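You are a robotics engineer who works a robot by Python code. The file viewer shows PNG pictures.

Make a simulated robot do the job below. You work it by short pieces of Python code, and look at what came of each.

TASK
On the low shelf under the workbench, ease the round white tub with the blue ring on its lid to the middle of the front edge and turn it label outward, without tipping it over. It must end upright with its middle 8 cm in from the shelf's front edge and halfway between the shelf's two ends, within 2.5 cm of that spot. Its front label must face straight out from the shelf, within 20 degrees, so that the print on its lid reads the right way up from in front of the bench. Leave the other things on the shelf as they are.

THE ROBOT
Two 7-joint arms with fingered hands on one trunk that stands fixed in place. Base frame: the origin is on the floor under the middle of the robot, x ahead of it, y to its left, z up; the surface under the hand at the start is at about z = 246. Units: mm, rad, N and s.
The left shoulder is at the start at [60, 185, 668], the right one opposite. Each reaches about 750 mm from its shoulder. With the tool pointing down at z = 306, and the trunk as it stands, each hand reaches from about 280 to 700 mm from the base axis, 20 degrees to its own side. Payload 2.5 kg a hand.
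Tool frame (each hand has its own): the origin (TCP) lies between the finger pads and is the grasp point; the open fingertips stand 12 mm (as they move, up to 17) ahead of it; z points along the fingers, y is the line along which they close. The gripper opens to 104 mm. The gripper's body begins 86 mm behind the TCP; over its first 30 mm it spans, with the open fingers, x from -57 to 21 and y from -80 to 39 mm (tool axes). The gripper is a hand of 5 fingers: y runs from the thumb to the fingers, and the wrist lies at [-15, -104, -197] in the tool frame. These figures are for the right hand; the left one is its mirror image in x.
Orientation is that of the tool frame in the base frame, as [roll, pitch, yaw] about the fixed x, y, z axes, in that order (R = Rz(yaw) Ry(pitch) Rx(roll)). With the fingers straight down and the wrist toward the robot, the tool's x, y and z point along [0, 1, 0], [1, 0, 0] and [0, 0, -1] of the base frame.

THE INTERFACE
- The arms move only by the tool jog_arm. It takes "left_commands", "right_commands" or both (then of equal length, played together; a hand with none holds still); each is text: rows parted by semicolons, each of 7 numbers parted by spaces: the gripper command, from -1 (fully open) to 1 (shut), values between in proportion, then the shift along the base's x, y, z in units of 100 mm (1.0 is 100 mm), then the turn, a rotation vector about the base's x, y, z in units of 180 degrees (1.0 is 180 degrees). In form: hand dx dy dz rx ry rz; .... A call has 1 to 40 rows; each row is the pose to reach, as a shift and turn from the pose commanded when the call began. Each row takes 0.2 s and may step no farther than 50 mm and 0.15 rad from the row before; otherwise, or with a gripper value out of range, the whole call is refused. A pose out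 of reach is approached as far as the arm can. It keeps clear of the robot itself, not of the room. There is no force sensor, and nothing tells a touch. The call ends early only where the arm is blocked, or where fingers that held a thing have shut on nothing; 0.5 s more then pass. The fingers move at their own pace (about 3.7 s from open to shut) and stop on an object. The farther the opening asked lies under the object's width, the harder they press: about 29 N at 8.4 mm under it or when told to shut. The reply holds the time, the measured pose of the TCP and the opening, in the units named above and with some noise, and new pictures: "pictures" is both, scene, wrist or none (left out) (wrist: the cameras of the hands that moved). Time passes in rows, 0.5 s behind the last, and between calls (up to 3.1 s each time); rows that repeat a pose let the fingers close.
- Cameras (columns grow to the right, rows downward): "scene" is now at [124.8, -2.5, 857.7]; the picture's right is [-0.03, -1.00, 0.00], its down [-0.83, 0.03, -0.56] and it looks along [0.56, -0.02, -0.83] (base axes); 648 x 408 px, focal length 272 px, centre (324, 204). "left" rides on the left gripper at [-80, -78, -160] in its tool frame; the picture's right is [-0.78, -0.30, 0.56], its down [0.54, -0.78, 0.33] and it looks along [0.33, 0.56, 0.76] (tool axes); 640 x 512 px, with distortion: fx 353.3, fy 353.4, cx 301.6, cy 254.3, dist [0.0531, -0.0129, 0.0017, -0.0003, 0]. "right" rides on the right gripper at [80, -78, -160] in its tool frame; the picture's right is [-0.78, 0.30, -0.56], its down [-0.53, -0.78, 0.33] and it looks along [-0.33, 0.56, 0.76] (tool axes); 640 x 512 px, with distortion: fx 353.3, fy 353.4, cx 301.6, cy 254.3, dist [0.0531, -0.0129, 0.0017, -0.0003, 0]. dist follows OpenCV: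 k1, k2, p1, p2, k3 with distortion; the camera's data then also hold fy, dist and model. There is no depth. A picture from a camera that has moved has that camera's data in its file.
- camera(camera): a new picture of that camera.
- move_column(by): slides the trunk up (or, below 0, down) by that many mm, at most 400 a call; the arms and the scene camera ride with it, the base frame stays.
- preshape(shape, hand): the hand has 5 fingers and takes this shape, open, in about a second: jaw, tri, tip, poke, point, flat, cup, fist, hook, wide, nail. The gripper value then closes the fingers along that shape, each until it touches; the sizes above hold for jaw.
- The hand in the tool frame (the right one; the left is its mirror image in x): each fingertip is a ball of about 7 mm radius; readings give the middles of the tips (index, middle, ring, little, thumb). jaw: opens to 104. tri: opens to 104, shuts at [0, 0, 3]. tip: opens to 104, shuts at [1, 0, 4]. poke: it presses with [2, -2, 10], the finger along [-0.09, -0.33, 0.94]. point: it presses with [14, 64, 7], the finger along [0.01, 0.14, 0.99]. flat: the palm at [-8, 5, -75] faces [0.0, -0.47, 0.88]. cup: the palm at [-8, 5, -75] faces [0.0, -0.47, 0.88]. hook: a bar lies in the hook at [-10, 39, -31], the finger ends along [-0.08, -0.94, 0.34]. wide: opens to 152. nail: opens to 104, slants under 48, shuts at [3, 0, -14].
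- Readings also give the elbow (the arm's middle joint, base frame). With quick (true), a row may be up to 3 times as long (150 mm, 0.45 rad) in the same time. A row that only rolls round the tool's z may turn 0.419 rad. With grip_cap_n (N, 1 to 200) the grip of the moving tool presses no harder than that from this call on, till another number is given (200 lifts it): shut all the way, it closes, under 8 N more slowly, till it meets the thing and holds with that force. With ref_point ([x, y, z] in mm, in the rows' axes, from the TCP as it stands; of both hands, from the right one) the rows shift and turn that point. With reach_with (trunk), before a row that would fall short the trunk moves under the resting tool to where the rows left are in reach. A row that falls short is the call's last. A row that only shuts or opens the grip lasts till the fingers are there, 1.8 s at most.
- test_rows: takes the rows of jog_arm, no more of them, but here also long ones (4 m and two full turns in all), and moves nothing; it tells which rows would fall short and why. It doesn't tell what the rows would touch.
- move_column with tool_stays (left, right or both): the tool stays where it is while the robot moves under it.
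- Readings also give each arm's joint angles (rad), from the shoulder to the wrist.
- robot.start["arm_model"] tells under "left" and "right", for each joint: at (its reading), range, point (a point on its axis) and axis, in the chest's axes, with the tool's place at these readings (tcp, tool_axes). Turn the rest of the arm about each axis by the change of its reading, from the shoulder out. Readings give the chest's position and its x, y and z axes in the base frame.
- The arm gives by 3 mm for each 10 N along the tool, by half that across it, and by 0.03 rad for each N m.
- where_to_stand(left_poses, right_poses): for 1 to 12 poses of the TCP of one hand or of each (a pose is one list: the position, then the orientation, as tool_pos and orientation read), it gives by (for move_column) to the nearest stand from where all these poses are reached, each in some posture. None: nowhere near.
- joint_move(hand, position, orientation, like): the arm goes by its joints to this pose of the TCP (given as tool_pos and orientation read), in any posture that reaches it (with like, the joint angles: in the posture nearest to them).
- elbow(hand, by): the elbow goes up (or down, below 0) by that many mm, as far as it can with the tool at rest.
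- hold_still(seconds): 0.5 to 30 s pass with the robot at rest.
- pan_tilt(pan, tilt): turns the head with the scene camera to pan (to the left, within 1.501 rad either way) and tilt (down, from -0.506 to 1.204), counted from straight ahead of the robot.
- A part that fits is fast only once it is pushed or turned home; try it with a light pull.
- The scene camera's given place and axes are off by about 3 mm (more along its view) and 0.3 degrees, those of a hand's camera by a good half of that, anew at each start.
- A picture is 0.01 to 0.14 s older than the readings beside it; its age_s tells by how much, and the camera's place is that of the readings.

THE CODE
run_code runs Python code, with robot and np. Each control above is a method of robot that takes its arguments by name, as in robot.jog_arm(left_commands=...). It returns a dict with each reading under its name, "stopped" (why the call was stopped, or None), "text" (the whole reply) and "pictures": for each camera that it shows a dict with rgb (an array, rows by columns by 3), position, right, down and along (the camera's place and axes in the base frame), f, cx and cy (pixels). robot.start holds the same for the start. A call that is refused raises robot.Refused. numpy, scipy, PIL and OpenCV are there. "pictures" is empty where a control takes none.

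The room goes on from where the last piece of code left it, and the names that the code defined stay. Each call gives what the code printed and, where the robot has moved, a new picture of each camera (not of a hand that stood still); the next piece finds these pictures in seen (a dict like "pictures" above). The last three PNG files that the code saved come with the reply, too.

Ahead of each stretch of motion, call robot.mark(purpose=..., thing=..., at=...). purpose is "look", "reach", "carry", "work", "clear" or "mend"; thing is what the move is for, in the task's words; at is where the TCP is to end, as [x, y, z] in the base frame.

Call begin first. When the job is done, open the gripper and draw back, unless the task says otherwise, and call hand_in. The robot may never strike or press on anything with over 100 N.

Request:
begin()

```text
The code runs in /workdir/runs/start0.
clock: 0.0
left_tool_pos: [447.1, 129.4, 606.3]
left_orientation: [-3.141, 0.001, 1.572]
left_opening: 103.8
left_shape: jaw
left_fingertips: [[-6.0, 58.2, 3.2], [10.8, 59.3, 3.2], [27.7, 60.0, 0.5], [43.7, 57.1, -18.9], [-0.6, -59.2, 2.8]]
left_joint angles: [1.791, 0.817, -1.29, 2.023, -1.848, 1.66, -1.99]
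left_elbow: [253.1, 369.1, 718.1]
right_tool_pos: [496.8, -165.9, 552.9]
right_orientation: [-3.14, 0.0, 1.572]
right_opening: 103.8
right_shape: jaw
right_fingertips: [[5.5, 59.0, 3.3], [-11.0, 58.4, 3.3], [-27.7, 58.5, -0.7], [-43.5, 57.3, -19.5], [-0.6, -59.7, 2.3]]
right_joint angles: [1.47, 0.85, -1.122, 1.888, -2.063, 1.574, -2.215]
right_elbow: [251.0, -378.5, 658.0]
trunk travel left (down, up): [-223.0, 627.0]
chest position: [2.7, 0.9, 668.0]
chest axes: [[1.0, 0.0004, -0.0039], [-0.0004, 1.0, 0.0001], [0.0039, -0.0001, 1.0]]
head pan, tilt: [-0.033, 0.97]
at 0 s; pictures: scene, right, left
```

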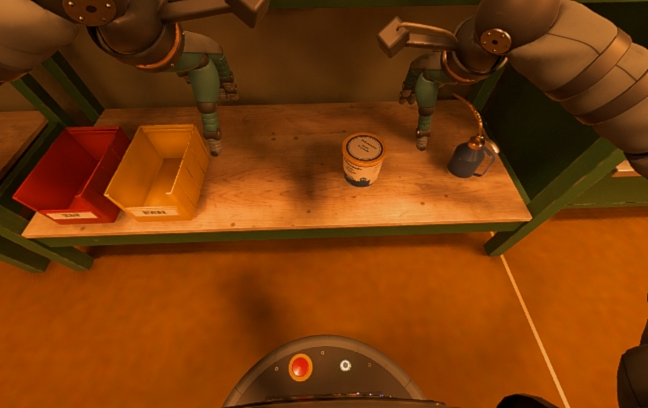

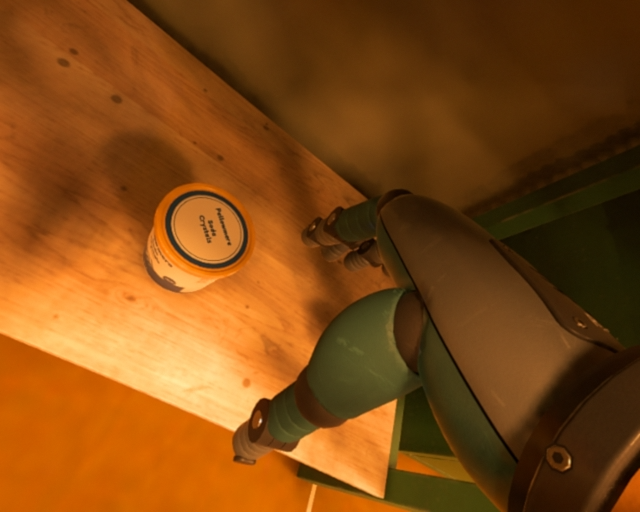

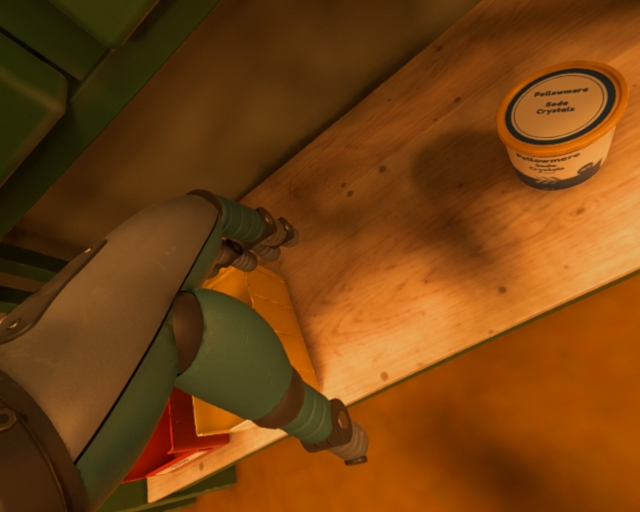

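```python
import numpy as np, cv2, json
from PIL import Image
S=robot.start
print({k:(v if k not in('pictures','text') else None) for k,v in S.items()})
for k,p in S['pictures'].items():
    print(k,{a:(b if a!='rgb' else b.shape) for a,b in p.items()})
    Image.fromarray(p['rgb']).resize((p['rgb'].shape[1]*2,p['rgb'].shape[0]*2),Image.LANCZOS).save(f's_{k}.png')
```

```text
{'stopped': None, 'text': None, 'clock': 0.0, 'left_tool_pos': [447.1, 129.4, 606.3], 'left_orientation': [-3.141, 0.001, 1.572], 'left_opening': 103.8, 'left_shape': 'jaw', 'left_fingertips': [[-6.0, 58.2, 3.2], [10.8, 59.3, 3.2], [27.7, 60.0, 0.5], [43.7, 57.1, -18.9], [-0.6, -59.2, 2.8]], 'left_joint angles': [1.791, 0.817, -1.29, 2.023, -1.848, 1.66, -1.99], 'left_elbow': [253.1, 369.1, 718.1], 'right_tool_pos': [496.8, -165.9, 552.9], 'right_orientation': [-3.14, 0.0, 1.572], 'right_opening': 103.8, 'right_shape': 'jaw', 'right_fingertips': [[5.5, 59.0, 3.3], [-11.0, 58.4, 3.3], [-27.7, 58.5, -0.7], [-43.5, 57.3, -19.5], [-0.6, -59.7, 2.3]], 'right_joint angles': [1.47, 0.85, -1.122, 1.888, -2.063, 1.574, -2.215], 'right_elbow': [251.0, -378.5, 658.0], 'trunk travel left (down, up)': [-223.0, 627.0], 'chest position': [2.7, 0.9, 668.0], 'chest axes': [[1.0, 0.0004, -0.0039], [-0.0004, 1.0, 0.0001], [0.0039, -0.0001, 1.0]], 'head pan, tilt': [-0.033, 0.97], 'pictures': None, 'arm_model': {'left': {'at': [1.79036, 0.81734, -1.28893, 2.02214, -1.8483, 1.66068, -1.98985], 'range': [[-1.15192, 2.96706], [-0.40143, 2.56563], [-2.56563, 2.56563], [0.03491, 2.51327], [-2.86234, 2.86234], [-2.00713, 2.00713], [-3.00197, 3.00197]], 'point': [[57.4, 124.9, 0.2], [57.4, 185.1, 0.2], [111.5, 244.2, 12.4], [250.0, 368.9, 49.6], [289.3, 302.0, 82.0], [335.8, 144.3, 137.1], [369.2, 144.4, 93.4]], 'axis': [[0.0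, -1.0, 0.0001], [-0.2216, 0.0001, 0.9751], [-0.6672, -0.7293, -0.1515], [0.4106, -0.1904, -0.8917], [-0.2682, 0.9095, -0.3177], [0.7256, 0.4077, 0.5544], [-0.6071, -0.0001, 0.7946]], 'slides': [False, False, False, False, False, False, False], 'tcp': [441.6, 129.3, -59.5], 'tool_axes': [[-0.0007, 1.0, -0.0005], [1.0, 0.0007, 0.0066], [0.0066, -0.0004, -1.0]]}, 'right': {'at': [1.46939, 0.8498, -1.1219, 1.88827, -2.06246, 1.57446, -2.21552], 'range': [[-1.15192, 2.96706], [-0.40143, 2.56563], [-2.56563, 2.56563], [0.03491, 2.51327], [-2.86234, 2.86234], [-2.00713, 2.00713], [-3.00197, 3.00197]], 'point': [[57.4, -124.7, 0.2], [57.4, -184.9, 0.2], [110.6, -245.7, -5.0], [249.1, -375.8, -9.8], [304.8, -321.1, 21.3], [387.2, -182.5, 85.0], [420.6, -182.5, 41.3]], 'axis': [[0.0, -1.0, 0.0001], [-0.0974, -0.0001, -0.9952], [0.657, -0.7512, -0.0642], [-0.2367, -0.2863, 0.9284], [0.4749, 0.7995, 0.3677], [-0.6354, 0.6006, -0.4853], [0.6071, 0.0003, -0.7946]], 'slides': [False, False, False, False, False, False, False], 'tcp': [492.9, -167.5, -111.5], 'tool_axes': [[-0.0006, 1.0, -0.0001], [1.0, 0.0006, 0.0066], [0.0066, -0.0001, -1.0]]}}}
scene {'position': array([124.8,  -2.5, 857.7]), 'right': array([-0.0335, -0.9994,  0.    ]), 'down': array([-0.8267,  0.0277, -0.562 ]), 'along': array([ 0.5617, -0.0188, -0.8271]), 'f': 272.2, 'cx': 324.0, 'cy': 204.0, 'age_s': 0.028, 'rgb': (408, 648, 3)}
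right {'position': array([419.7, -87.9, 712.9]), 'right': array([ 0.297 , -0.7761,  0.5562]), 'down': array([-0.7776, -0.5347, -0.331 ]), 'along': array([ 0.5543, -0.3342, -0.7623]), 'f': 353.3, 'cx': 301.6, 'cy': 254.3, 'fy': 353.4, 'dist': array([ 0.0531, -0.0129,  0.0017, -0.0003,  0.    ]), 'model': 'radial', 'age_s': 0.022, 'rgb': (512, 640, 3)}
left {'position': array([370.3,  49.2, 767. ]), 'right': array([-0.2946, -0.7762, -0.5573]), 'down': array([-0.7775,  0.5338, -0.3325]), 'along': array([ 0.5556,  0.3354, -0.7608]), 'f': 353.3, 'cx': 301.6, 'cy': 254.3, 'fy': 353.4, 'dist': array([ 0.0531, -0.0129,  0.0017, -0.0003,  0.    ]), 'model': 'radial', 'age_s': 0.032, 'rgb': (512, 640, 3)}
at 0 s; pictures: s_scene.png, s_right.png, s_left.png
```

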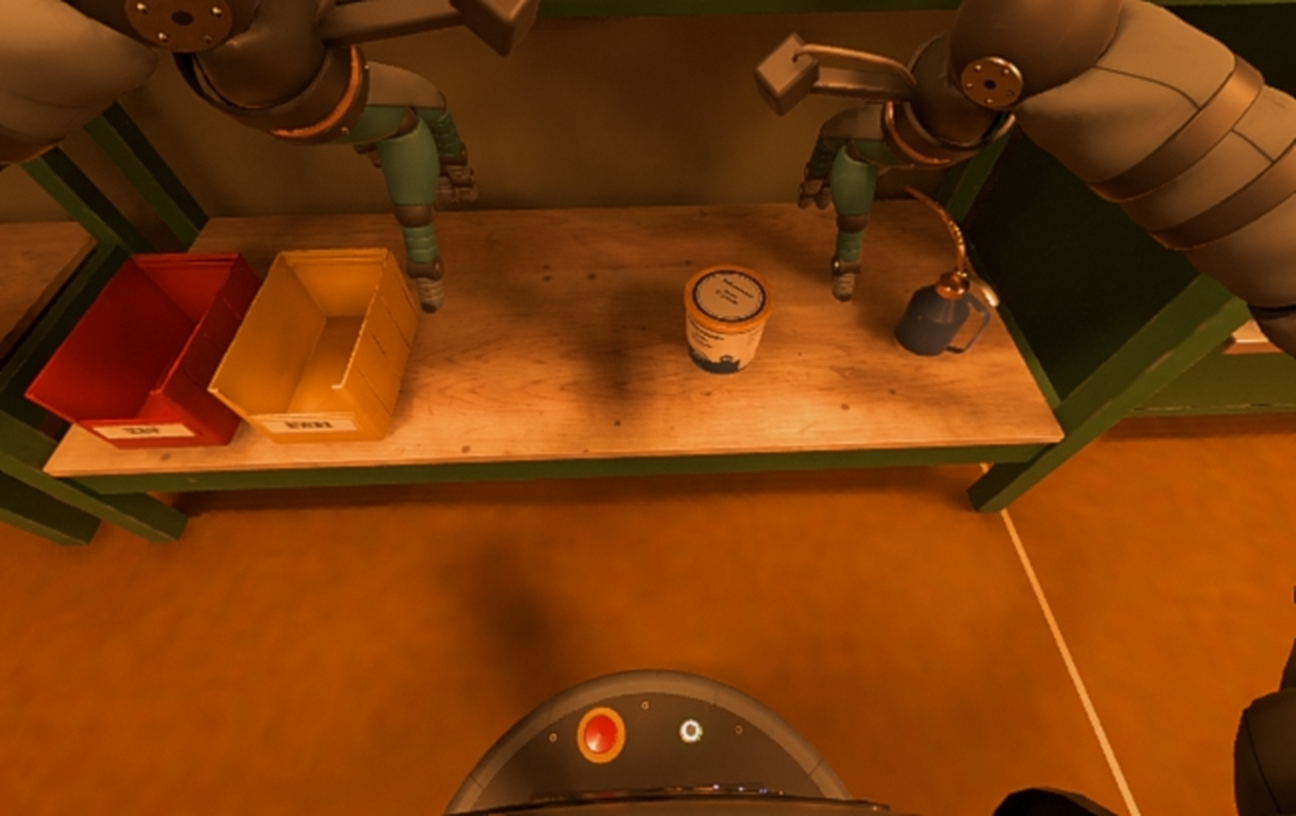

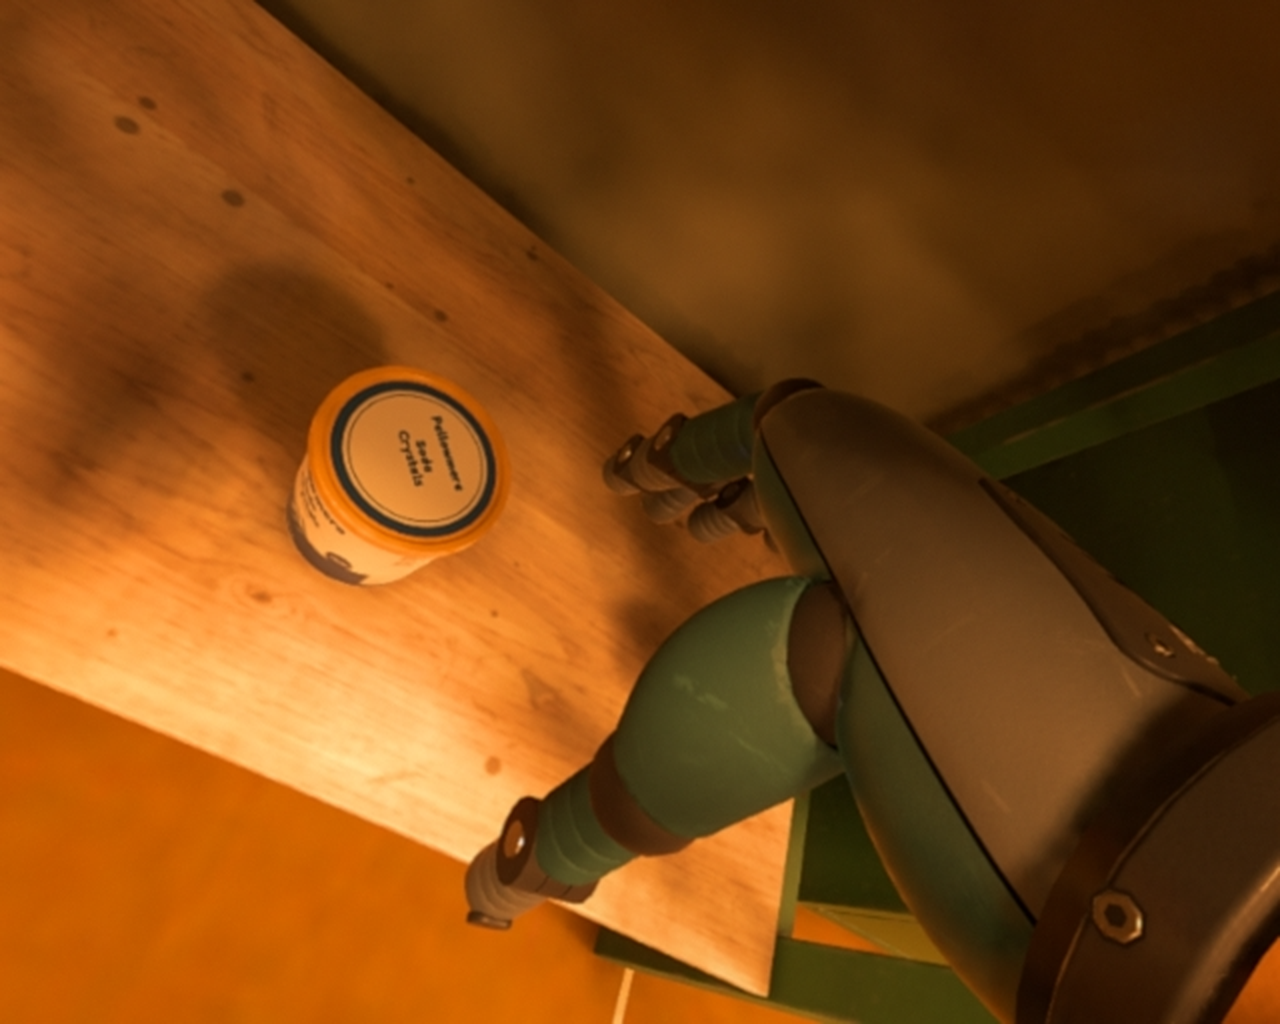

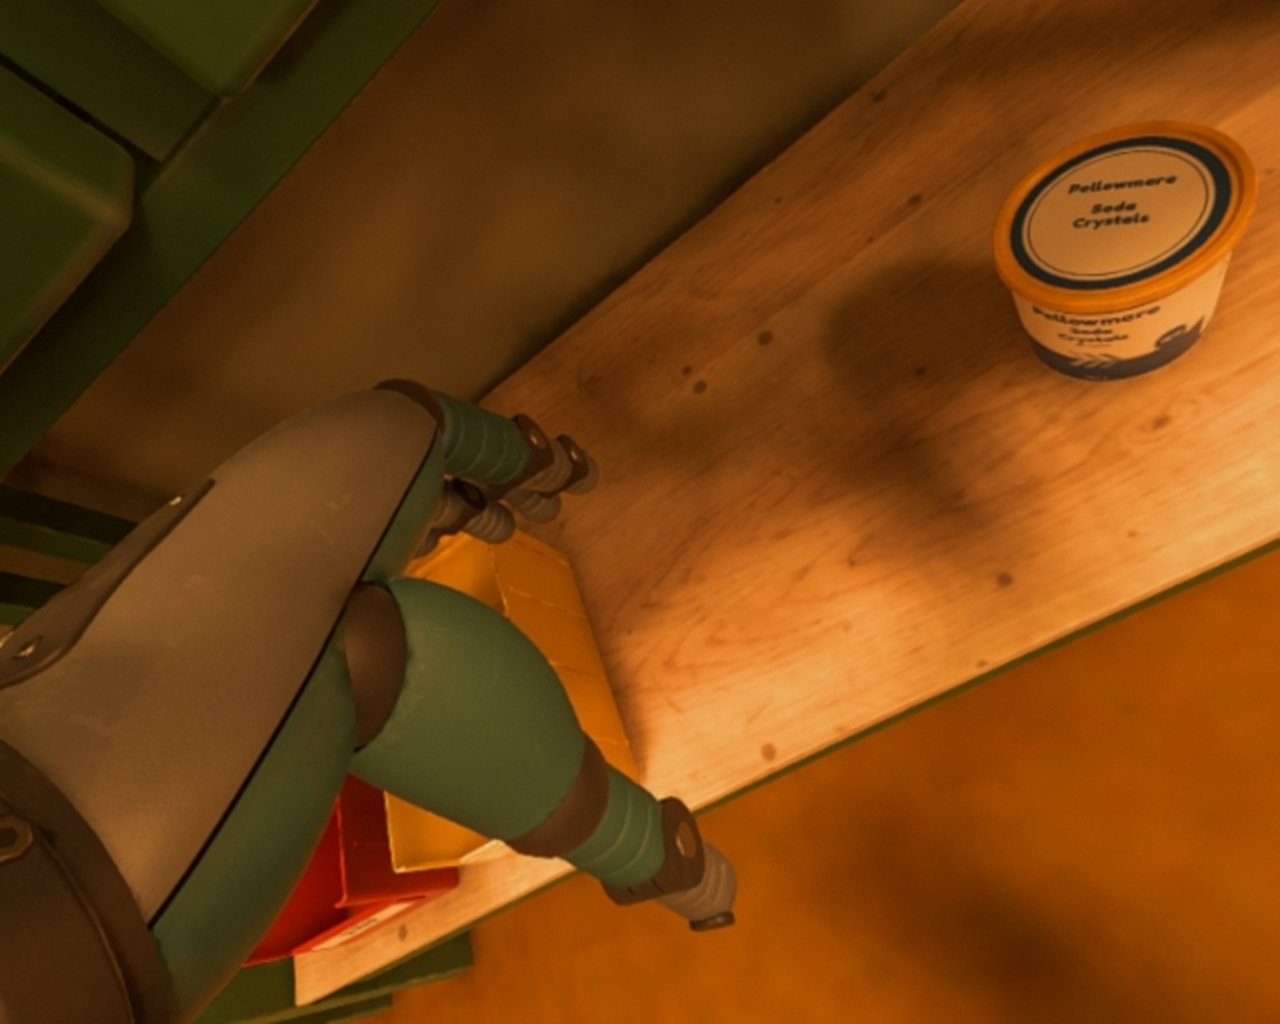

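```python
def ray(p,u,v):
    if 'dist' in p:
        K=np.array([[p['f'],0,p['cx']],[0,p['fy'],p['cy']],[0,0,1]])
        x,y=cv2.undistortPoints(np.array([[[u,v]]],float),K,np.array(p['dist']))[0,0]
    else:
        x=(u-p['cx'])/p['f'];y=(v-p['cy'])/p['f']
    d=p['along']+x*p['right']+y*p['down']
    return np.array(p['position'],float),d/np.linalg.norm(d)
def onz(p,u,v,z):
    o,d=ray(p,u,v);return o+d*(z-o[2])/d[2]
def tri(obs):
    A=np.zeros((3,3));b=np.zeros(3);rs=[]
    for p,u,v in obs:
        o,d=ray(p,u,v);M=np.eye(3)-np.outer(d,d);A+=M;b+=M@o;rs.append((o,M))
    X=np.linalg.solve(A,b);return X.round(1),[round(float(np.linalg.norm(M@(X-o))),1) for o,M in rs]
def proj(p,X):
    X=np.atleast_2d(X)-p['position']
    c=np.stack([X@p['right'],X@p['down'],X@p['along']],1)
    K=np.array([[p['f'],0,p['cx']],[0,p.get('fy',p['f']),p['cy']],[0,0,1]])
    uv,_=cv2.projectPoints(c,np.zeros(3),np.zeros(3),K,np.array(p.get('dist',np.zeros(5)),float))
    return uv[:,0]
P=S['pictures'];sc,L,R=P['scene'],P['left'],P['right']
h=lambda u,v:(u/2-0.25,v/2-0.25)
print('knot1',tri([(sc,*h(592,275)),(L,*h(765,339)),(R,*h(233,198))]))
print('knot2',tri([(sc,*h(549,278)),(L,*h(700,387)),(R,*h(127,125))]))
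print('knot3',tri([(sc,*h(617,423)),(L,*h(1005,580))]))
print('knot4',tri([(sc,*h(845,407)),(R,*h(493,765))]))
print('FL',tri([(sc,*h(44,472)),(L,*h(297,1005))]))
print('FR',tri([(sc,*h(1063,438)),(R,*h(768,995))]))
print('lid',tri([(sc,*h(729,295)),(L,*h(1122,211)),(R,*h(413,458))]))
for n,(u,v) in dict(FL=(44,471),FR=(1063,437),BL=(208,219),BR=(940,202),m=(560,456)).items(): print(n,onz(sc,*h(u,v),246))
print(onz(L,*h(297,1005),246),onz(R,*h(768,995),246))
def crop(p,box,s,name):
    im=Image.fromarray(p['rgb']).crop(box);im.resize((im.width*s,im.height*s),Image.BICUBIC).save(name)
crop(sc,(324,120,404,200),10,'c1.png');crop(L,(480,45,640,205),6,'c2.png');crop(R,(125,165,275,315),6,'c3.png')
```

```text
knot1 (array([806.1,  67.5, 243.6]), [2.0, 2.2, 3.3])
knot2 (array([804.4, 139.2, 242.7]), [2.1, 3.3, 2.9])
knot3 (array([519.2,  26.9, 244.4]), [0.5, 0.5])
knot4 (array([ 528.6, -280.3,  253.7]), [0.1, 0.1])
FL (array([474.8, 760.1, 240.4]), [3.9, 3.9])
FR (array([ 474.1, -556.1,  249.1]), [1.0, 1.0])
lid (array([ 627.8, -121.5,  368.1]), [0.2, 1.9, 1.8])
FL [470.56358232 748.11914895 246.        ]
FR [ 476.82383504 -558.32375447  246.        ]
BL [973.92364811 753.28872463 246.        ]
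BR [ 979.03761298 -564.89291935  246.        ]
m [470.40912057  99.49260811 246.        ]
[475.14335553 758.86629972 246.        ] [ 474.69565357 -560.56155338  246.        ]
at 0 s; pictures: c1.png, c2.png, c3.png
```

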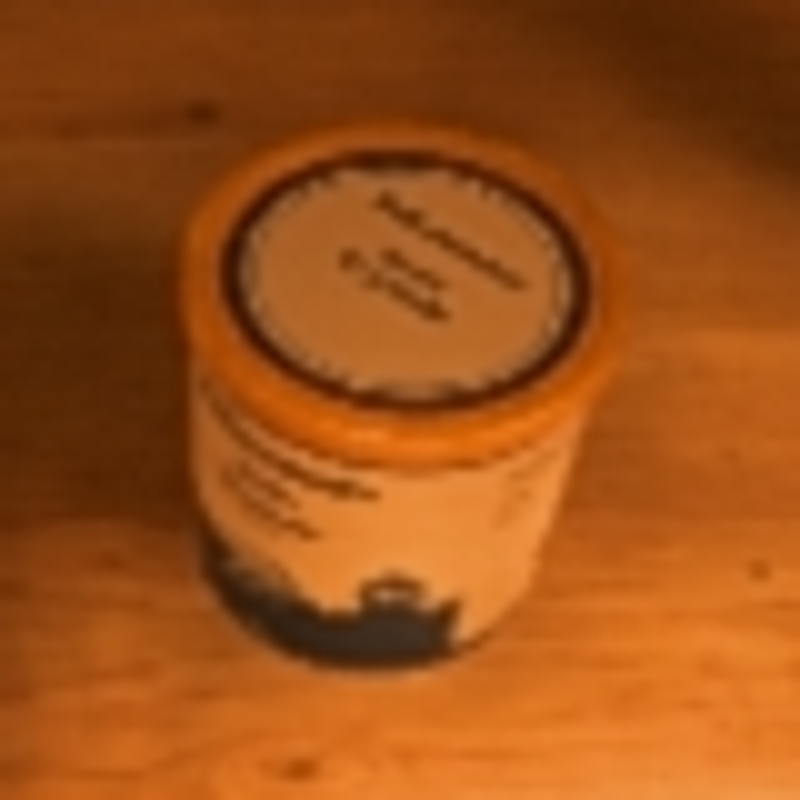

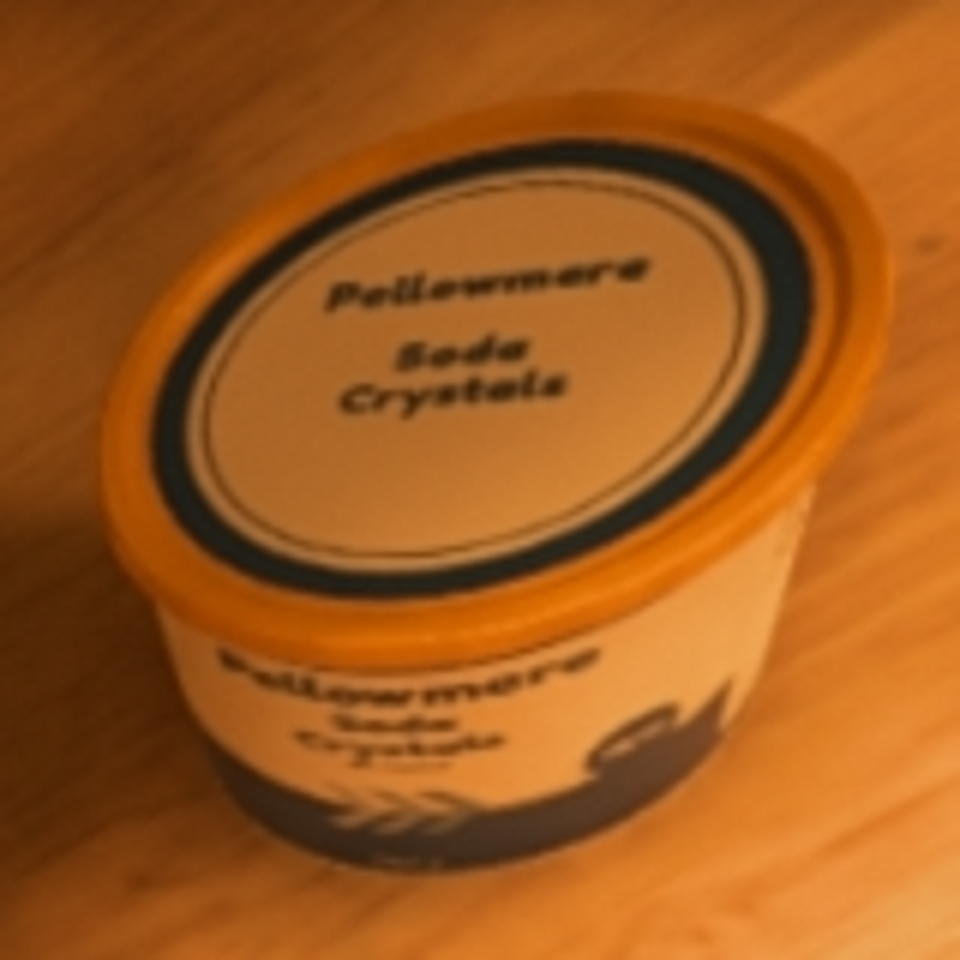

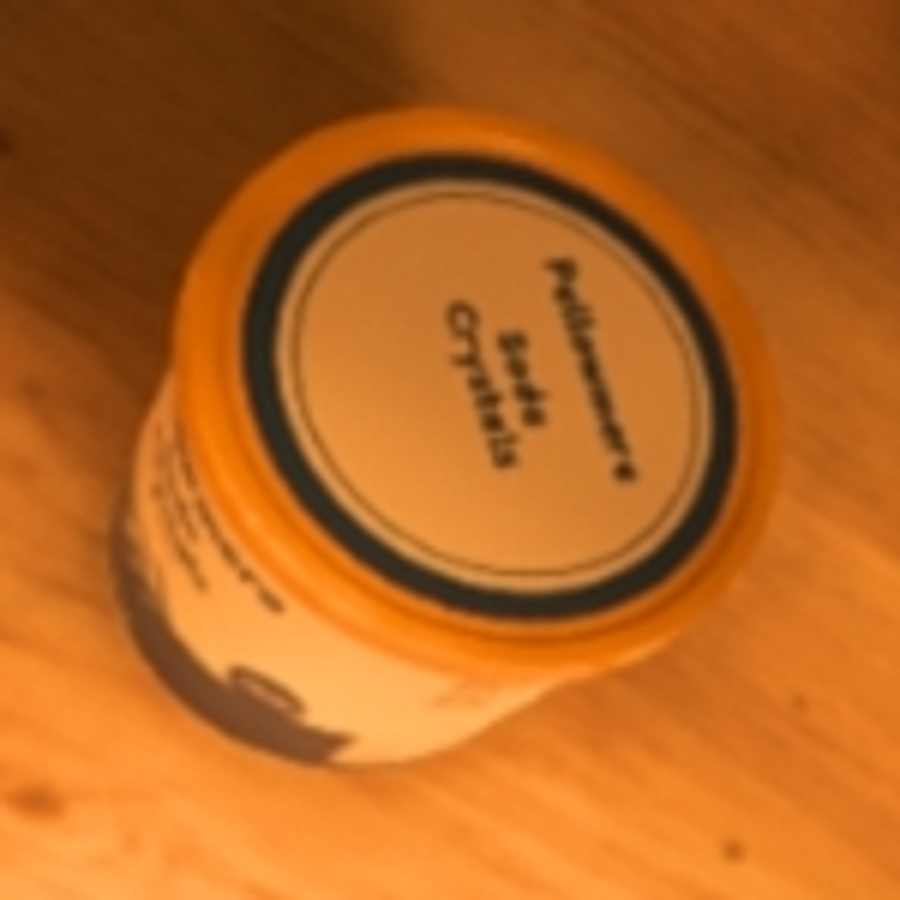

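```python
def ortho(p,c,z,half=90,s=4):
    n=int(2*half*s)
    a=(np.arange(n)-n/2+.5)/s
    Y,X=np.meshgrid(c[1]-a,c[0]-a)
    uv=proj(p,np.stack([X.ravel(),Y.ravel(),np.full(X.size,z)],1)).reshape(n,n,2).astype(np.float32)
    im=cv2.remap(p['rgb'],uv[...,0],uv[...,1],cv2.INTER_CUBIC)
    for k in range(-half//10*10,half+1,10):
        q=int(n/2+k*s)
        cv2.line(im,(q,n//2-5),(q,n//2+5),(0,255,255),1);cv2.line(im,(n//2-5,q),(n//2+5,q),(0,255,255),1)
    return im
cl=lambda u,v:(480+(u+.5)/6-.5,45+(v+.5)/6-.5);cr=lambda u,v:(125+(u+.5)/6-.5,165+(v+.5)/6-.5);cs=lambda u,v:(324+(u+.5)/10-.5,120+(v+.5)/10-.5)
a=tri([(L,*cl(328,300)),(R,*cr(558,262)),(sc,*cs(375,198))]);b=tri([(L,*cl(650,266)),(R,*cr(627,482)),(sc,*cs(527,288))])
print(a,b, np.degrees(np.arctan2(*(b[0]-a[0])[[1,0]])))
print(tri([(L,*cl(328,300)),(R,*cr(558,262))]),tri([(L,*cl(650,266)),(R,*cr(627,482))]))
Image.fromarray(np.hstack([ortho(p,(628,-121),368,80,3) for p in (sc,L,R)])).save('o1.png')
def circ(c,r,z,n=72):
    t=np.linspace(0,2*np.pi,n);return np.stack([c[0]+r*np.cos(t),c[1]+r*np.sin(t),np.full(n,z)],1)
def overlay(p,box,s,curves):
    im=Image.fromarray(p['rgb']).crop(box);im=np.array(im.resize((im.width*s,im.height*s),Image.BICUBIC))
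    for C in curves:
        uv=(proj(p,C)-np.array(box[:2])+.5)*s-.5
        for q in uv: cv2.circle(im,(int(round(q[0])),int(round(q[1]))),1,(0,255,255),-1)
    return im
cv=[circ((628,-121),57,368),circ((628,-121),57,359),circ((628,-121),47,246)]
Image.fromarray(np.hstack([overlay(sc,(324,120,404,200),8,cv),overlay(L,(480,45,640,205),4,cv),overlay(R,(120,160,280,320),4,cv)])).save('o2.png')
```

```text
(array([ 668.6, -120.2,  355.6]), [1.9, 3.3, 1.4]) (array([ 633.9, -154. ,  356.3]), [2.2, 2.4, 0.9]) -135.75274795127922
(array([ 673.2, -122.4,  348.3]), [2.4, 2.4]) (array([ 635.3, -154.5,  353.6]), [2.2, 2.2])
at 0 s; pictures: o1.png, o2.png
```

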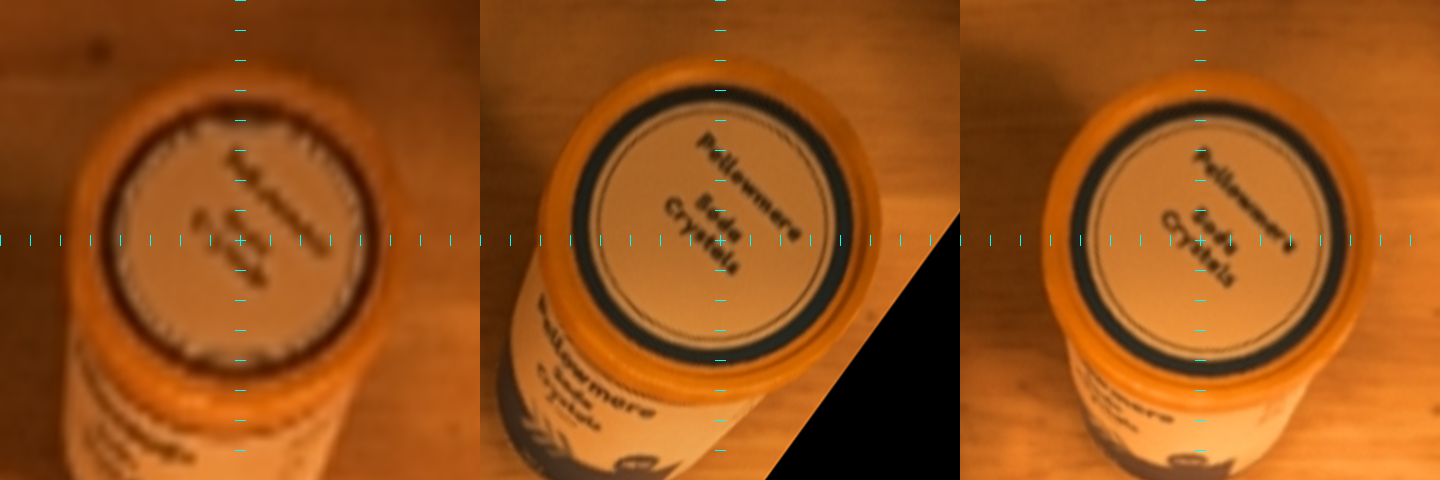

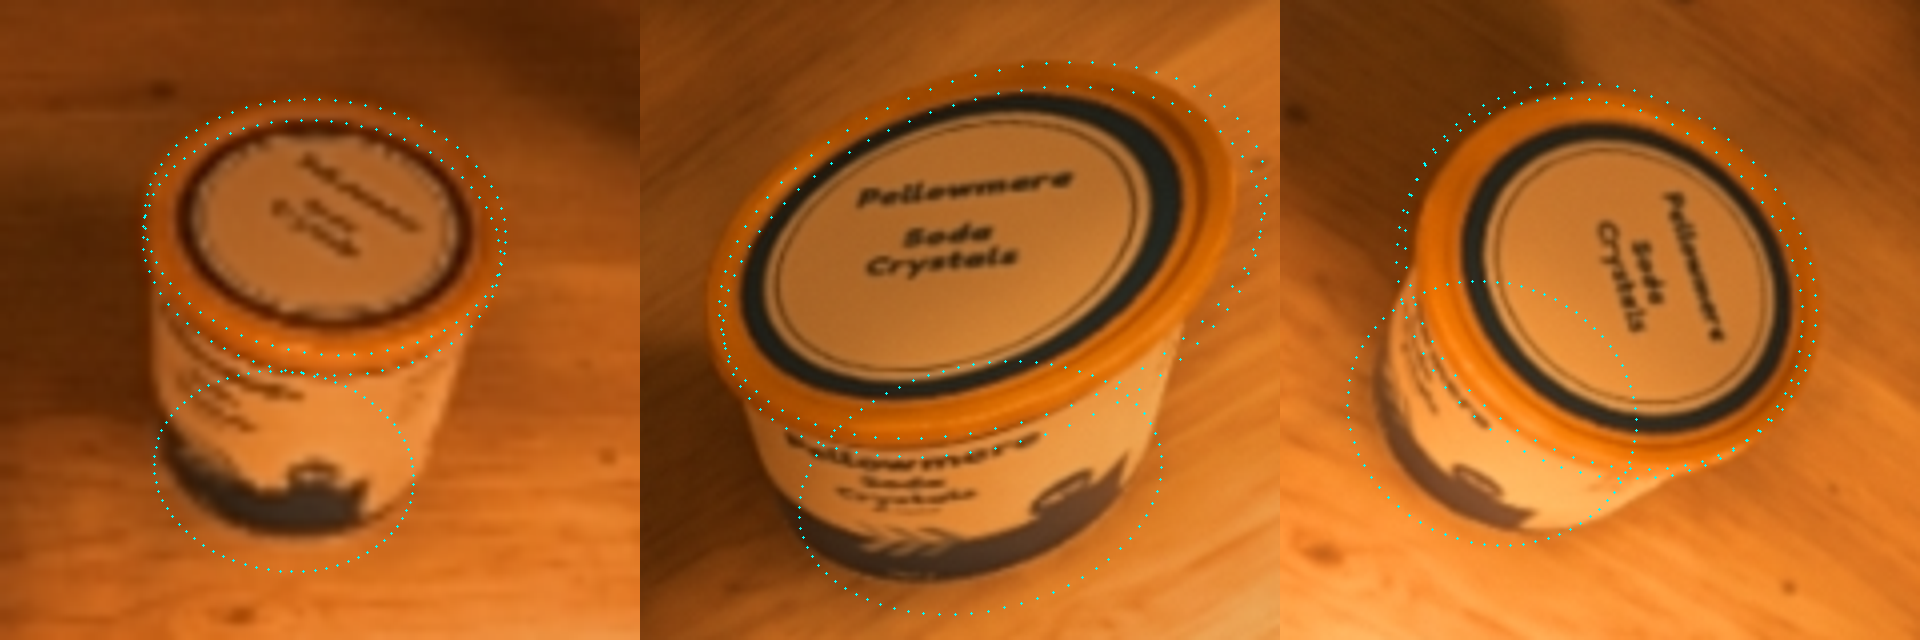

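```python
from scipy.optimize import least_squares
def ringfit(p,c,z,r0=44,dr=9):
    c=np.array(c,float)
    g=cv2.cvtColor(p['rgb'],cv2.COLOR_RGB2GRAY).astype(np.float32)
    g=p['rgb'][...,0].astype(np.float32)
    for it in range(3):
        pts=[]
        for t in np.linspace(0,2*np.pi,72,endpoint=False):
            rr=np.arange(r0-dr,r0+dr,.25)
            X=np.stack([c[0]+rr*np.cos(t),c[1]+rr*np.sin(t),np.full(len(rr),z)],1)
            uv=proj(p,X).astype(np.float32)
            val=cv2.remap(g,uv[None,:,0],uv[None,:,1],cv2.INTER_LINEAR)[0]
            val=np.convolve(np.pad(val,6,'edge'),np.ones(13)/13,'valid')
            pts.append(X[np.argmin(val),:2])
        pts=np.array(pts)
        s=least_squares(lambda q:np.linalg.norm(pts-q[:2],axis=1)-q[2],[*c,r0],loss='cauchy',f_scale=.5)
        c=s.x[:2];r0=s.x[2]
    return s.x.round(1),round(float(np.median(abs(s.fun))),2)
for z in (368,360,355,350,345,340):
    print(z,[ringfit(p,onz(p,*proj(p,[630,-121,368])[0],z)[:2],z) for p in (sc,L,R)])
base={'s':[(sc,*cs(*q)) for q in [(205,575),(245,630),(300,660),(360,669),(420,663),(470,640)]],
'l':[(L,*cl(*q)) for q in [(240,808),(300,853),(400,877),(500,866),(600,830),(680,782),(735,725)]],
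'r':[(R,*cr(*q)) for q in [(112,540),(125,620),(180,700),(250,748),(330,767),(400,762)]]}
for k,v in base.items():
    pts=np.array([onz(*o,246)[:2] for o in v])
    s=least_squares(lambda q:np.linalg.norm(pts-q[:2],axis=1)-q[2],[640,-125,47]);print(k,s.x.round(1),s.fun.round(1))
c=(642,-125)
cv=[circ(c,57,352),circ(c,57,343),circ(c,47,246)]
Image.fromarray(np.hstack([overlay(sc,(324,120,404,200),8,cv),overlay(L,(480,45,640,205),4,cv),overlay(R,(120,160,280,320),4,cv)])).save('o2.png')
# bench parts seen
for n,o in dict(scene_top=(sc,*h(650,12)),l1=(L,*h(440,5)),l2=(L,*h(10,475)),l3=(L,*h(135,215)),l4=(L,*h(225,97)),l5=(L,*h(0,375))).items():
    o_,d=ray(*o);print(n,d.round(3),[(o_+d*(x-o_[0])/d[0]).round(0) for x in (474,600,950)])
```

```text
368 [(array([ 627.7, -121. ,   43.9]), 0.24), (array([ 632.9, -118.5,   44. ]), 0.0), (array([ 628.5, -123.8,   43.4]), 0.01)]
360 [(array([ 635.9, -122.9,   44.6]), 0.24), (array([ 638.1, -121.9,   44.9]), 0.01), (array([ 633.3, -124.7,   44.4]), 0.01)]
355 [(array([ 641. , -124.1,   45.1]), 0.25), (array([ 641.4, -124. ,   45.4]), 0.0), (array([ 636.3, -125.2,   45.1]), 0.01)]
350 [(array([ 646.2, -125.3,   45.5]), 0.24), (array([ 644.7, -126.1,   46. ]), 0.01), (array([ 639.4, -125.7,   45.7]), 0.01)]
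345 [(array([ 651.3, -126.6,   46. ]), 0.25), (array([ 648. , -128.2,   46.5]), 0.01), (array([ 642.4, -126.3,   46.3]), 0.01)]
340 [(array([ 656.5, -127.8,   46.4]), 0.23), (array([ 651.3, -130.3,   47.1]), 0.0), (array([ 645.4, -126.8,   46.9]), 0.01)]
s [ 642.7 -123.    46.2] [-0.2  0.2  0.3 -0.4 -0.1  0.2]
l [ 643.2 -124.5   49.4] [-0.5  0.4  0.8 -0.2 -0.8 -0.2  0.5]
r [ 637.5 -126.    48.2] [ 0.   0.  -0.1  0.2 -0.1  0. ]
scene_top [ 0.941 -0.034 -0.338] [array([474., -15., 732.]), array([600., -20., 687.]), array([950., -32., 561.])]
l1 [ 0.939  0.112 -0.324] [array([474.,  62., 731.]), array([600.,  76., 688.]), array([950., 118., 567.])]
l2 [ 0.645  0.73  -0.225] [array([474., 167., 731.]), array([600., 309., 687.]), array([950., 705., 565.])]
l3 [ 0.844  0.493 -0.211] [array([474., 110., 741.]), array([600., 183., 710.]), array([950., 388., 622.])]
l4 [ 0.912  0.346 -0.222] [array([474.,  89., 742.]), array([600., 136., 711.]), array([950., 269., 626.])]
l5 [ 0.719  0.671 -0.181] [array([474., 146., 741.]), array([600., 263., 709.]), array([950., 589., 621.])]
at 0 s; pictures: o2.png
```

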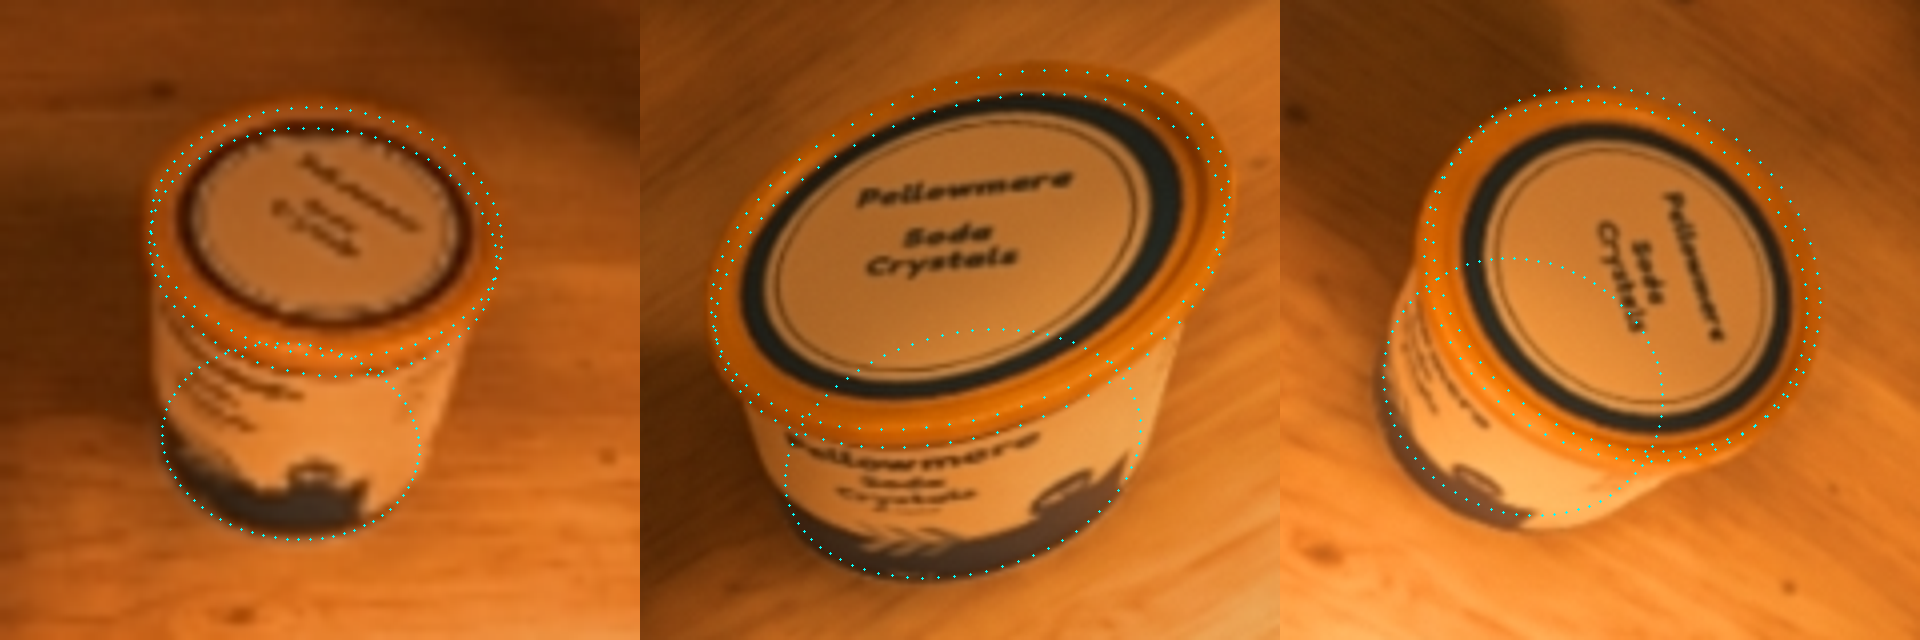

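```python
from scipy.spatial.transform import Rotation as Rot
def rows(lst): return '; '.join(' '.join(f'{x:.4f}' for x in [g,*(np.array(d)/100),*(np.array(r)/180)]) for g,d,r in lst)
p0=np.array(S['right_tool_pos'])
for th in (0,15,30,45):
    lst=[(-1,np.array(q)-p0,(0,0,a)) for q,a in [((510,-160,450),th*.3),((640,-124,395),th),((640,-124,335),th),((597,-12,335),th+22),((554,99,335),th+45),((554,99,390),th+45),((430,-60,420),th+20)]]
    r=robot.test_rows(right_commands=rows(lst));print(th,r['text'])
for p in (L,R):
    f=cl if p is L else cr
    q=[(328,300),(650,266)] if p is L else [(558,262),(627,482)]
    a,b=[onz(p,*f(*x),355) for x in q];print(np.degrees(np.arctan2(*(b-a)[[1,0]])))
ims=[]
for p,c in ((L,(641.4,-124)),(R,(636.3,-125.2))):
    im=ortho(p,c,355,70,5);M=cv2.getRotationMatrix2D((350,350),45,1);im=cv2.warpAffine(im,M,(700,700))
    for y in range(200,420,20): cv2.line(im,(150,y),(550,y),(255,255,255),1)
    ims.append(im)
Image.fromarray(np.hstack(ims)).save('o1.png')
```

```text
0 every row is in reach
right fingertips at the last pose, as now bent (base frame): [[482.0, -36.0, 418.0], [489.0, -52.0, 417.0], [495.0, -68.0, 421.0], [498.0, -83.0, 440.0], [374.0, -82.0, 419.0]]
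15 right hand would fall short: row 4, 5, 6, 7 (row 4: joint 7 at its end (1 is at the shoulder); short by 22.0 mm and 0.07 rad; another posture of the arm reaches the last pose; with reach_with the robot looks for a place from which the rows are in reach)
right fingertips at the last pose, as now bent (base frame): [[474.0, -23.0, 418.0], [484.0, -37.0, 417.0], [494.0, -51.0, 421.0], [501.0, -64.0, 440.0], [381.0, -96.0, 419.0]]
30 right hand would fall short: row 2, 3, 4, 5, 6, 7 (row 2: joint 7 at its end (1 is at the shoulder); short by 32.0 mm and 0.087 rad; another posture of the arm reaches the last pose; with reach_with the robot looks for a place from which the rows are in reach)
right fingertips at the last pose, as now bent (base frame): [[462.0, -13.0, 418.0], [476.0, -23.0, 417.0], [489.0, -34.0, 421.0], [499.0, -46.0, 440.0], [392.0, -107.0, 419.0]]
45 right hand would fall short: row 2, 3, 4, 5, 6, 7 (row 2: joint 7 at its end (1 is at the shoulder); short by 70.0 mm and 0.262 rad; another posture of the arm reaches the last pose; with reach_with the robot looks for a place from which the rows are in reach)
right fingertips at the last pose, as now bent (base frame): [[449.0, -7.0, 418.0], [465.0, -13.0, 417.0], [480.0, -20.0, 421.0], [493.0, -28.0, 440.0], [405.0, -115.0, 419.0]]
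-135.139771451733
-136.20016809896433
at 0 s; pictures: scene, o1.png
```

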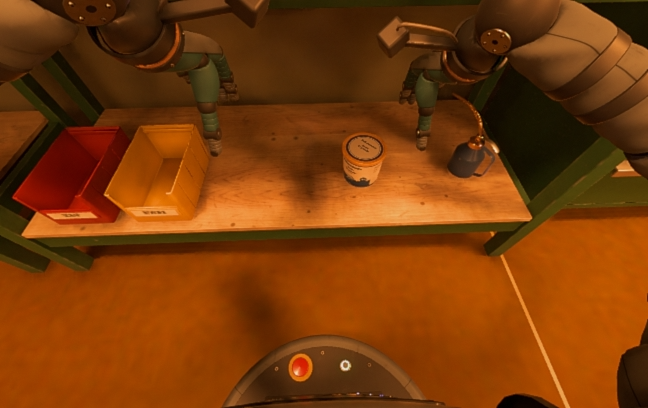

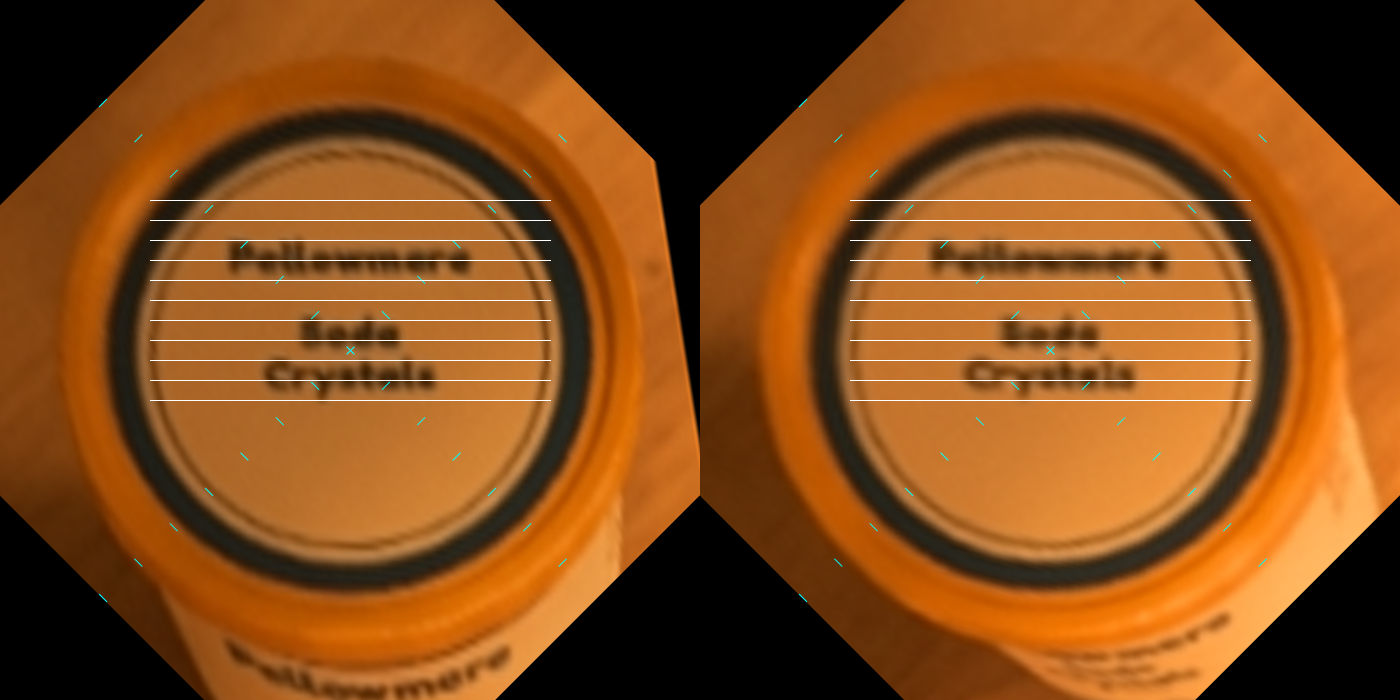

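```python
for th in (5,-10,-15,-25):
    lst=[(-1,np.array(q)-p0,(0,0,a)) for q,a in [((510,-160,450),th*.3),((640,-124,395),th),((640,-124,325),th),((597,-12,325),th+22),((554,99,325),th+45),((554,99,390),th+45),((430,-100,420),th+20)]]
    r=robot.test_rows(right_commands=rows(lst));print(th,r['text'].split('\n')[0])
robot.mark(purpose='reach',thing='round white tub with the blue ring on its lid',at=[640,-121,330])
r=robot.preshape(shape='wide',hand='right');print(r['text'])
```

```text
5 right hand would fall short: row 5, 6 (row 5: joint 7 at its end (1 is at the shoulder); short by 33.0 mm and 0.105 rad; another posture of the arm reaches the last pose; with reach_with the robot looks for a place from which the rows are in reach)
-10 every row is in reach
-15 every row is in reach
-25 every row is in reach
clock: 0.9
left_tool_pos: [446.9, 129.2, 605.9]
left_orientation: [-3.141, 0.001, 1.571]
left_opening: 103.8
left_shape: jaw
left_fingertips: [[-6.0, 58.2, 3.2], [10.8, 59.3, 3.2], [27.7, 60.0, 0.5], [43.7, 57.1, -18.9], [-0.6, -59.2, 2.8]]
left_joint angles: [1.789, 0.817, -1.29, 2.023, -1.848, 1.662, -1.99]
left_elbow: [253.1, 369.1, 718.1]
right_tool_pos: [496.3, -168.1, 552.6]
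right_orientation: [-3.14, 0.0, 1.57]
right_opening: 147.8
right_shape: wide
right_fingertips: [[5.8, 82.2, -13.7], [-10.5, 81.0, -12.5], [-28.1, 80.0, -14.1], [-45.4, 73.4, -34.4], [-1.2, -83.0, -14.2]]
right_joint angles: [1.468, 0.85, -1.122, 1.888, -2.061, 1.574, -2.215]
right_elbow: [252.2, -373.2, 658.7]
trunk travel left (down, up): [-223.0, 627.0]
chest position: [2.7, 0.9, 668.0]
chest axes: [[1.0, -0.0001, -0.0039], [0.0001, 1.0, 0.0001], [0.0039, -0.0001, 1.0]]
head pan, tilt: [-0.033, 0.97]
at 1 s; pictures: scene, right
```

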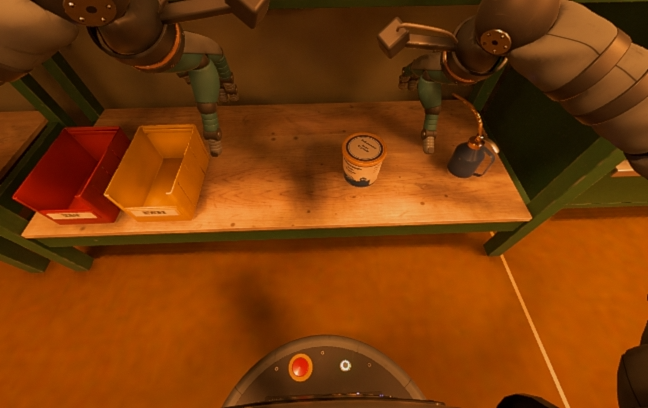

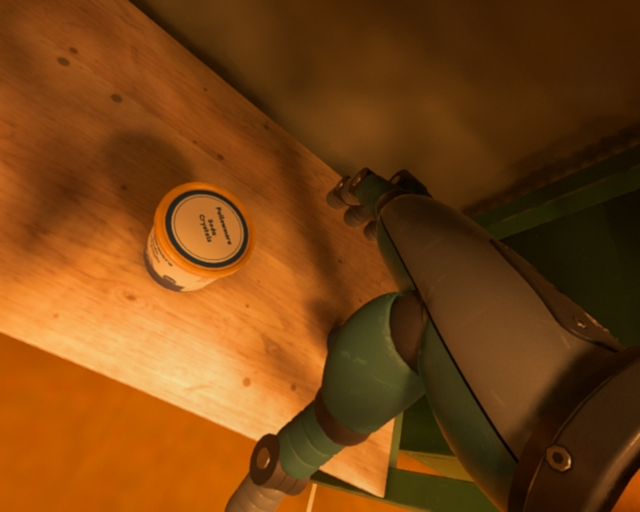

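```python
cmd=np.array([496.6,-167.0,552.8]); yaw=0.0
def bez(Ps,t):
    Ps=[np.array(p,float) for p in Ps]
    while len(Ps)>1: Ps=[(1-t)*a+t*b for a,b in zip(Ps,Ps[1:])]
    return Ps[0]
ease=lambda t:0.5-0.5*np.cos(np.pi*t)
def Rt(a): return Rot.from_euler('z',a,degrees=True).as_matrix()@np.array([[0,1,0],[1,0,0],[0,0,-1.]])
end=np.array([641,-122,382.]);N=12;lst=[]
for i in range(1,N+1):
    t=.35*i/N+.65*ease(i/N);q=bez([cmd,(497,-167,410),(625,-127,435),end],t)
    w=q+Rt(-20*t)@[-15,-104,-197]
    print(q.round(0),'wrist',w.round(0),'to apron corner',np.hypot(w[0]-465,w[2]-730).round(0))
    lst.append((-1,q-cmd,(0,0,-20*t)))
tr=robot.test_rows(right_commands=rows(lst))['text'];print(tr)
if tr.startswith('every'):
    robot.mark(purpose='reach',thing='round white tub with the blue ring on its lid',at=end.tolist())
    r=robot.jog_arm(right_commands=rows(lst),pictures='both');print(r['text']);cmd=end;yaw=-20
    Q=r['pictures']
    for z in (360,355,350): print(z,ringfit(Q['right'],(639,-124),z,45))
```

```text
[ 497. -167.  536.] wrist [ 393. -180.  733.] to apron corner 72.0
[ 500. -166.  514.] wrist [ 396. -177.  711.] to apron corner 72.0
[ 508. -163.  490.] wrist [ 403. -172.  687.] to apron corner 75.0
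[ 522. -159.  467.] wrist [ 417. -164.  664.] to apron corner 82.0
[ 540. -153.  448.] wrist [ 435. -154.  645.] to apron corner 90.0
[ 563. -146.  434.] wrist [ 458. -143.  631.] to apron corner 100.0
[ 586. -139.  423.] wrist [ 481. -132.  620.] to apron corner 111.0
[ 607. -133.  413.] wrist [ 502. -121.  610.] to apron corner 125.0
[ 622. -128.  405.] wrist [ 518. -113.  602.] to apron corner 139.0
[ 633. -125.  396.] wrist [ 529. -107.  593.] to apron corner 151.0
[ 639. -123.  388.] wrist [ 535. -103.  585.] to apron corner 161.0
[ 641. -122.  382.] wrist [ 538. -101.  579.] to apron corner 168.0
every row is in reach
right fingertips at the last pose, as now bent (base frame): [[720.0, -145.0, 397.0], [713.0, -161.0, 395.0], [707.0, -176.0, 397.0], [696.0, -190.0, 417.0], [563.0, -95.0, 397.0]]
clock: 4.3
left_tool_pos: [446.9, 129.8, 605.8]
left_orientation: [-3.141, 0.001, 1.572]
left_opening: 103.8
left_shape: jaw
left_fingertips: [[-6.0, 58.2, 3.2], [10.8, 59.3, 3.2], [27.7, 60.0, 0.5], [43.7, 57.1, -18.9], [-0.6, -59.2, 2.8]]
left_joint angles: [1.791, 0.819, -1.288, 2.025, -1.847, 1.662, -1.988]
left_elbow: [253.1, 369.1, 718.1]
right_tool_pos: [640.4, -122.4, 384.5]
right_orientation: [-3.14, 0.002, 1.223]
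right_opening: 151.9
right_shape: wide
right_fingertips: [[5.6, 82.7, -14.9], [-12.4, 83.1, -12.5], [-27.7, 84.5, -17.1], [-45.6, 77.3, -37.0], [0.6, -84.4, -14.9]]
right_joint angles: [1.292, 0.255, -1.33, 0.906, -2.45, 1.192, -2.047]
right_elbow: [317.2, -234.7, 597.7]
right joints allow a turn about the tool's z of: [0.524, -0.698]
trunk travel left (down, up): [-223.0, 627.0]
chest position: [3.1, 1.3, 668.0]
chest axes: [[1.0, 0.0, -0.0045], [0.0, 1.0, -0.0005], [0.0045, 0.0005, 1.0]]
head pan, tilt: [-0.033, 0.97]
360 (array([ 635.1, -122.6,   43.8]), 0.04)
355 (array([ 636.2, -125.4,   45. ]), 0.02)
350 (array([ 637.3, -128.1,   46.1]), 0.03)
at 4 s; pictures: scene, right
```

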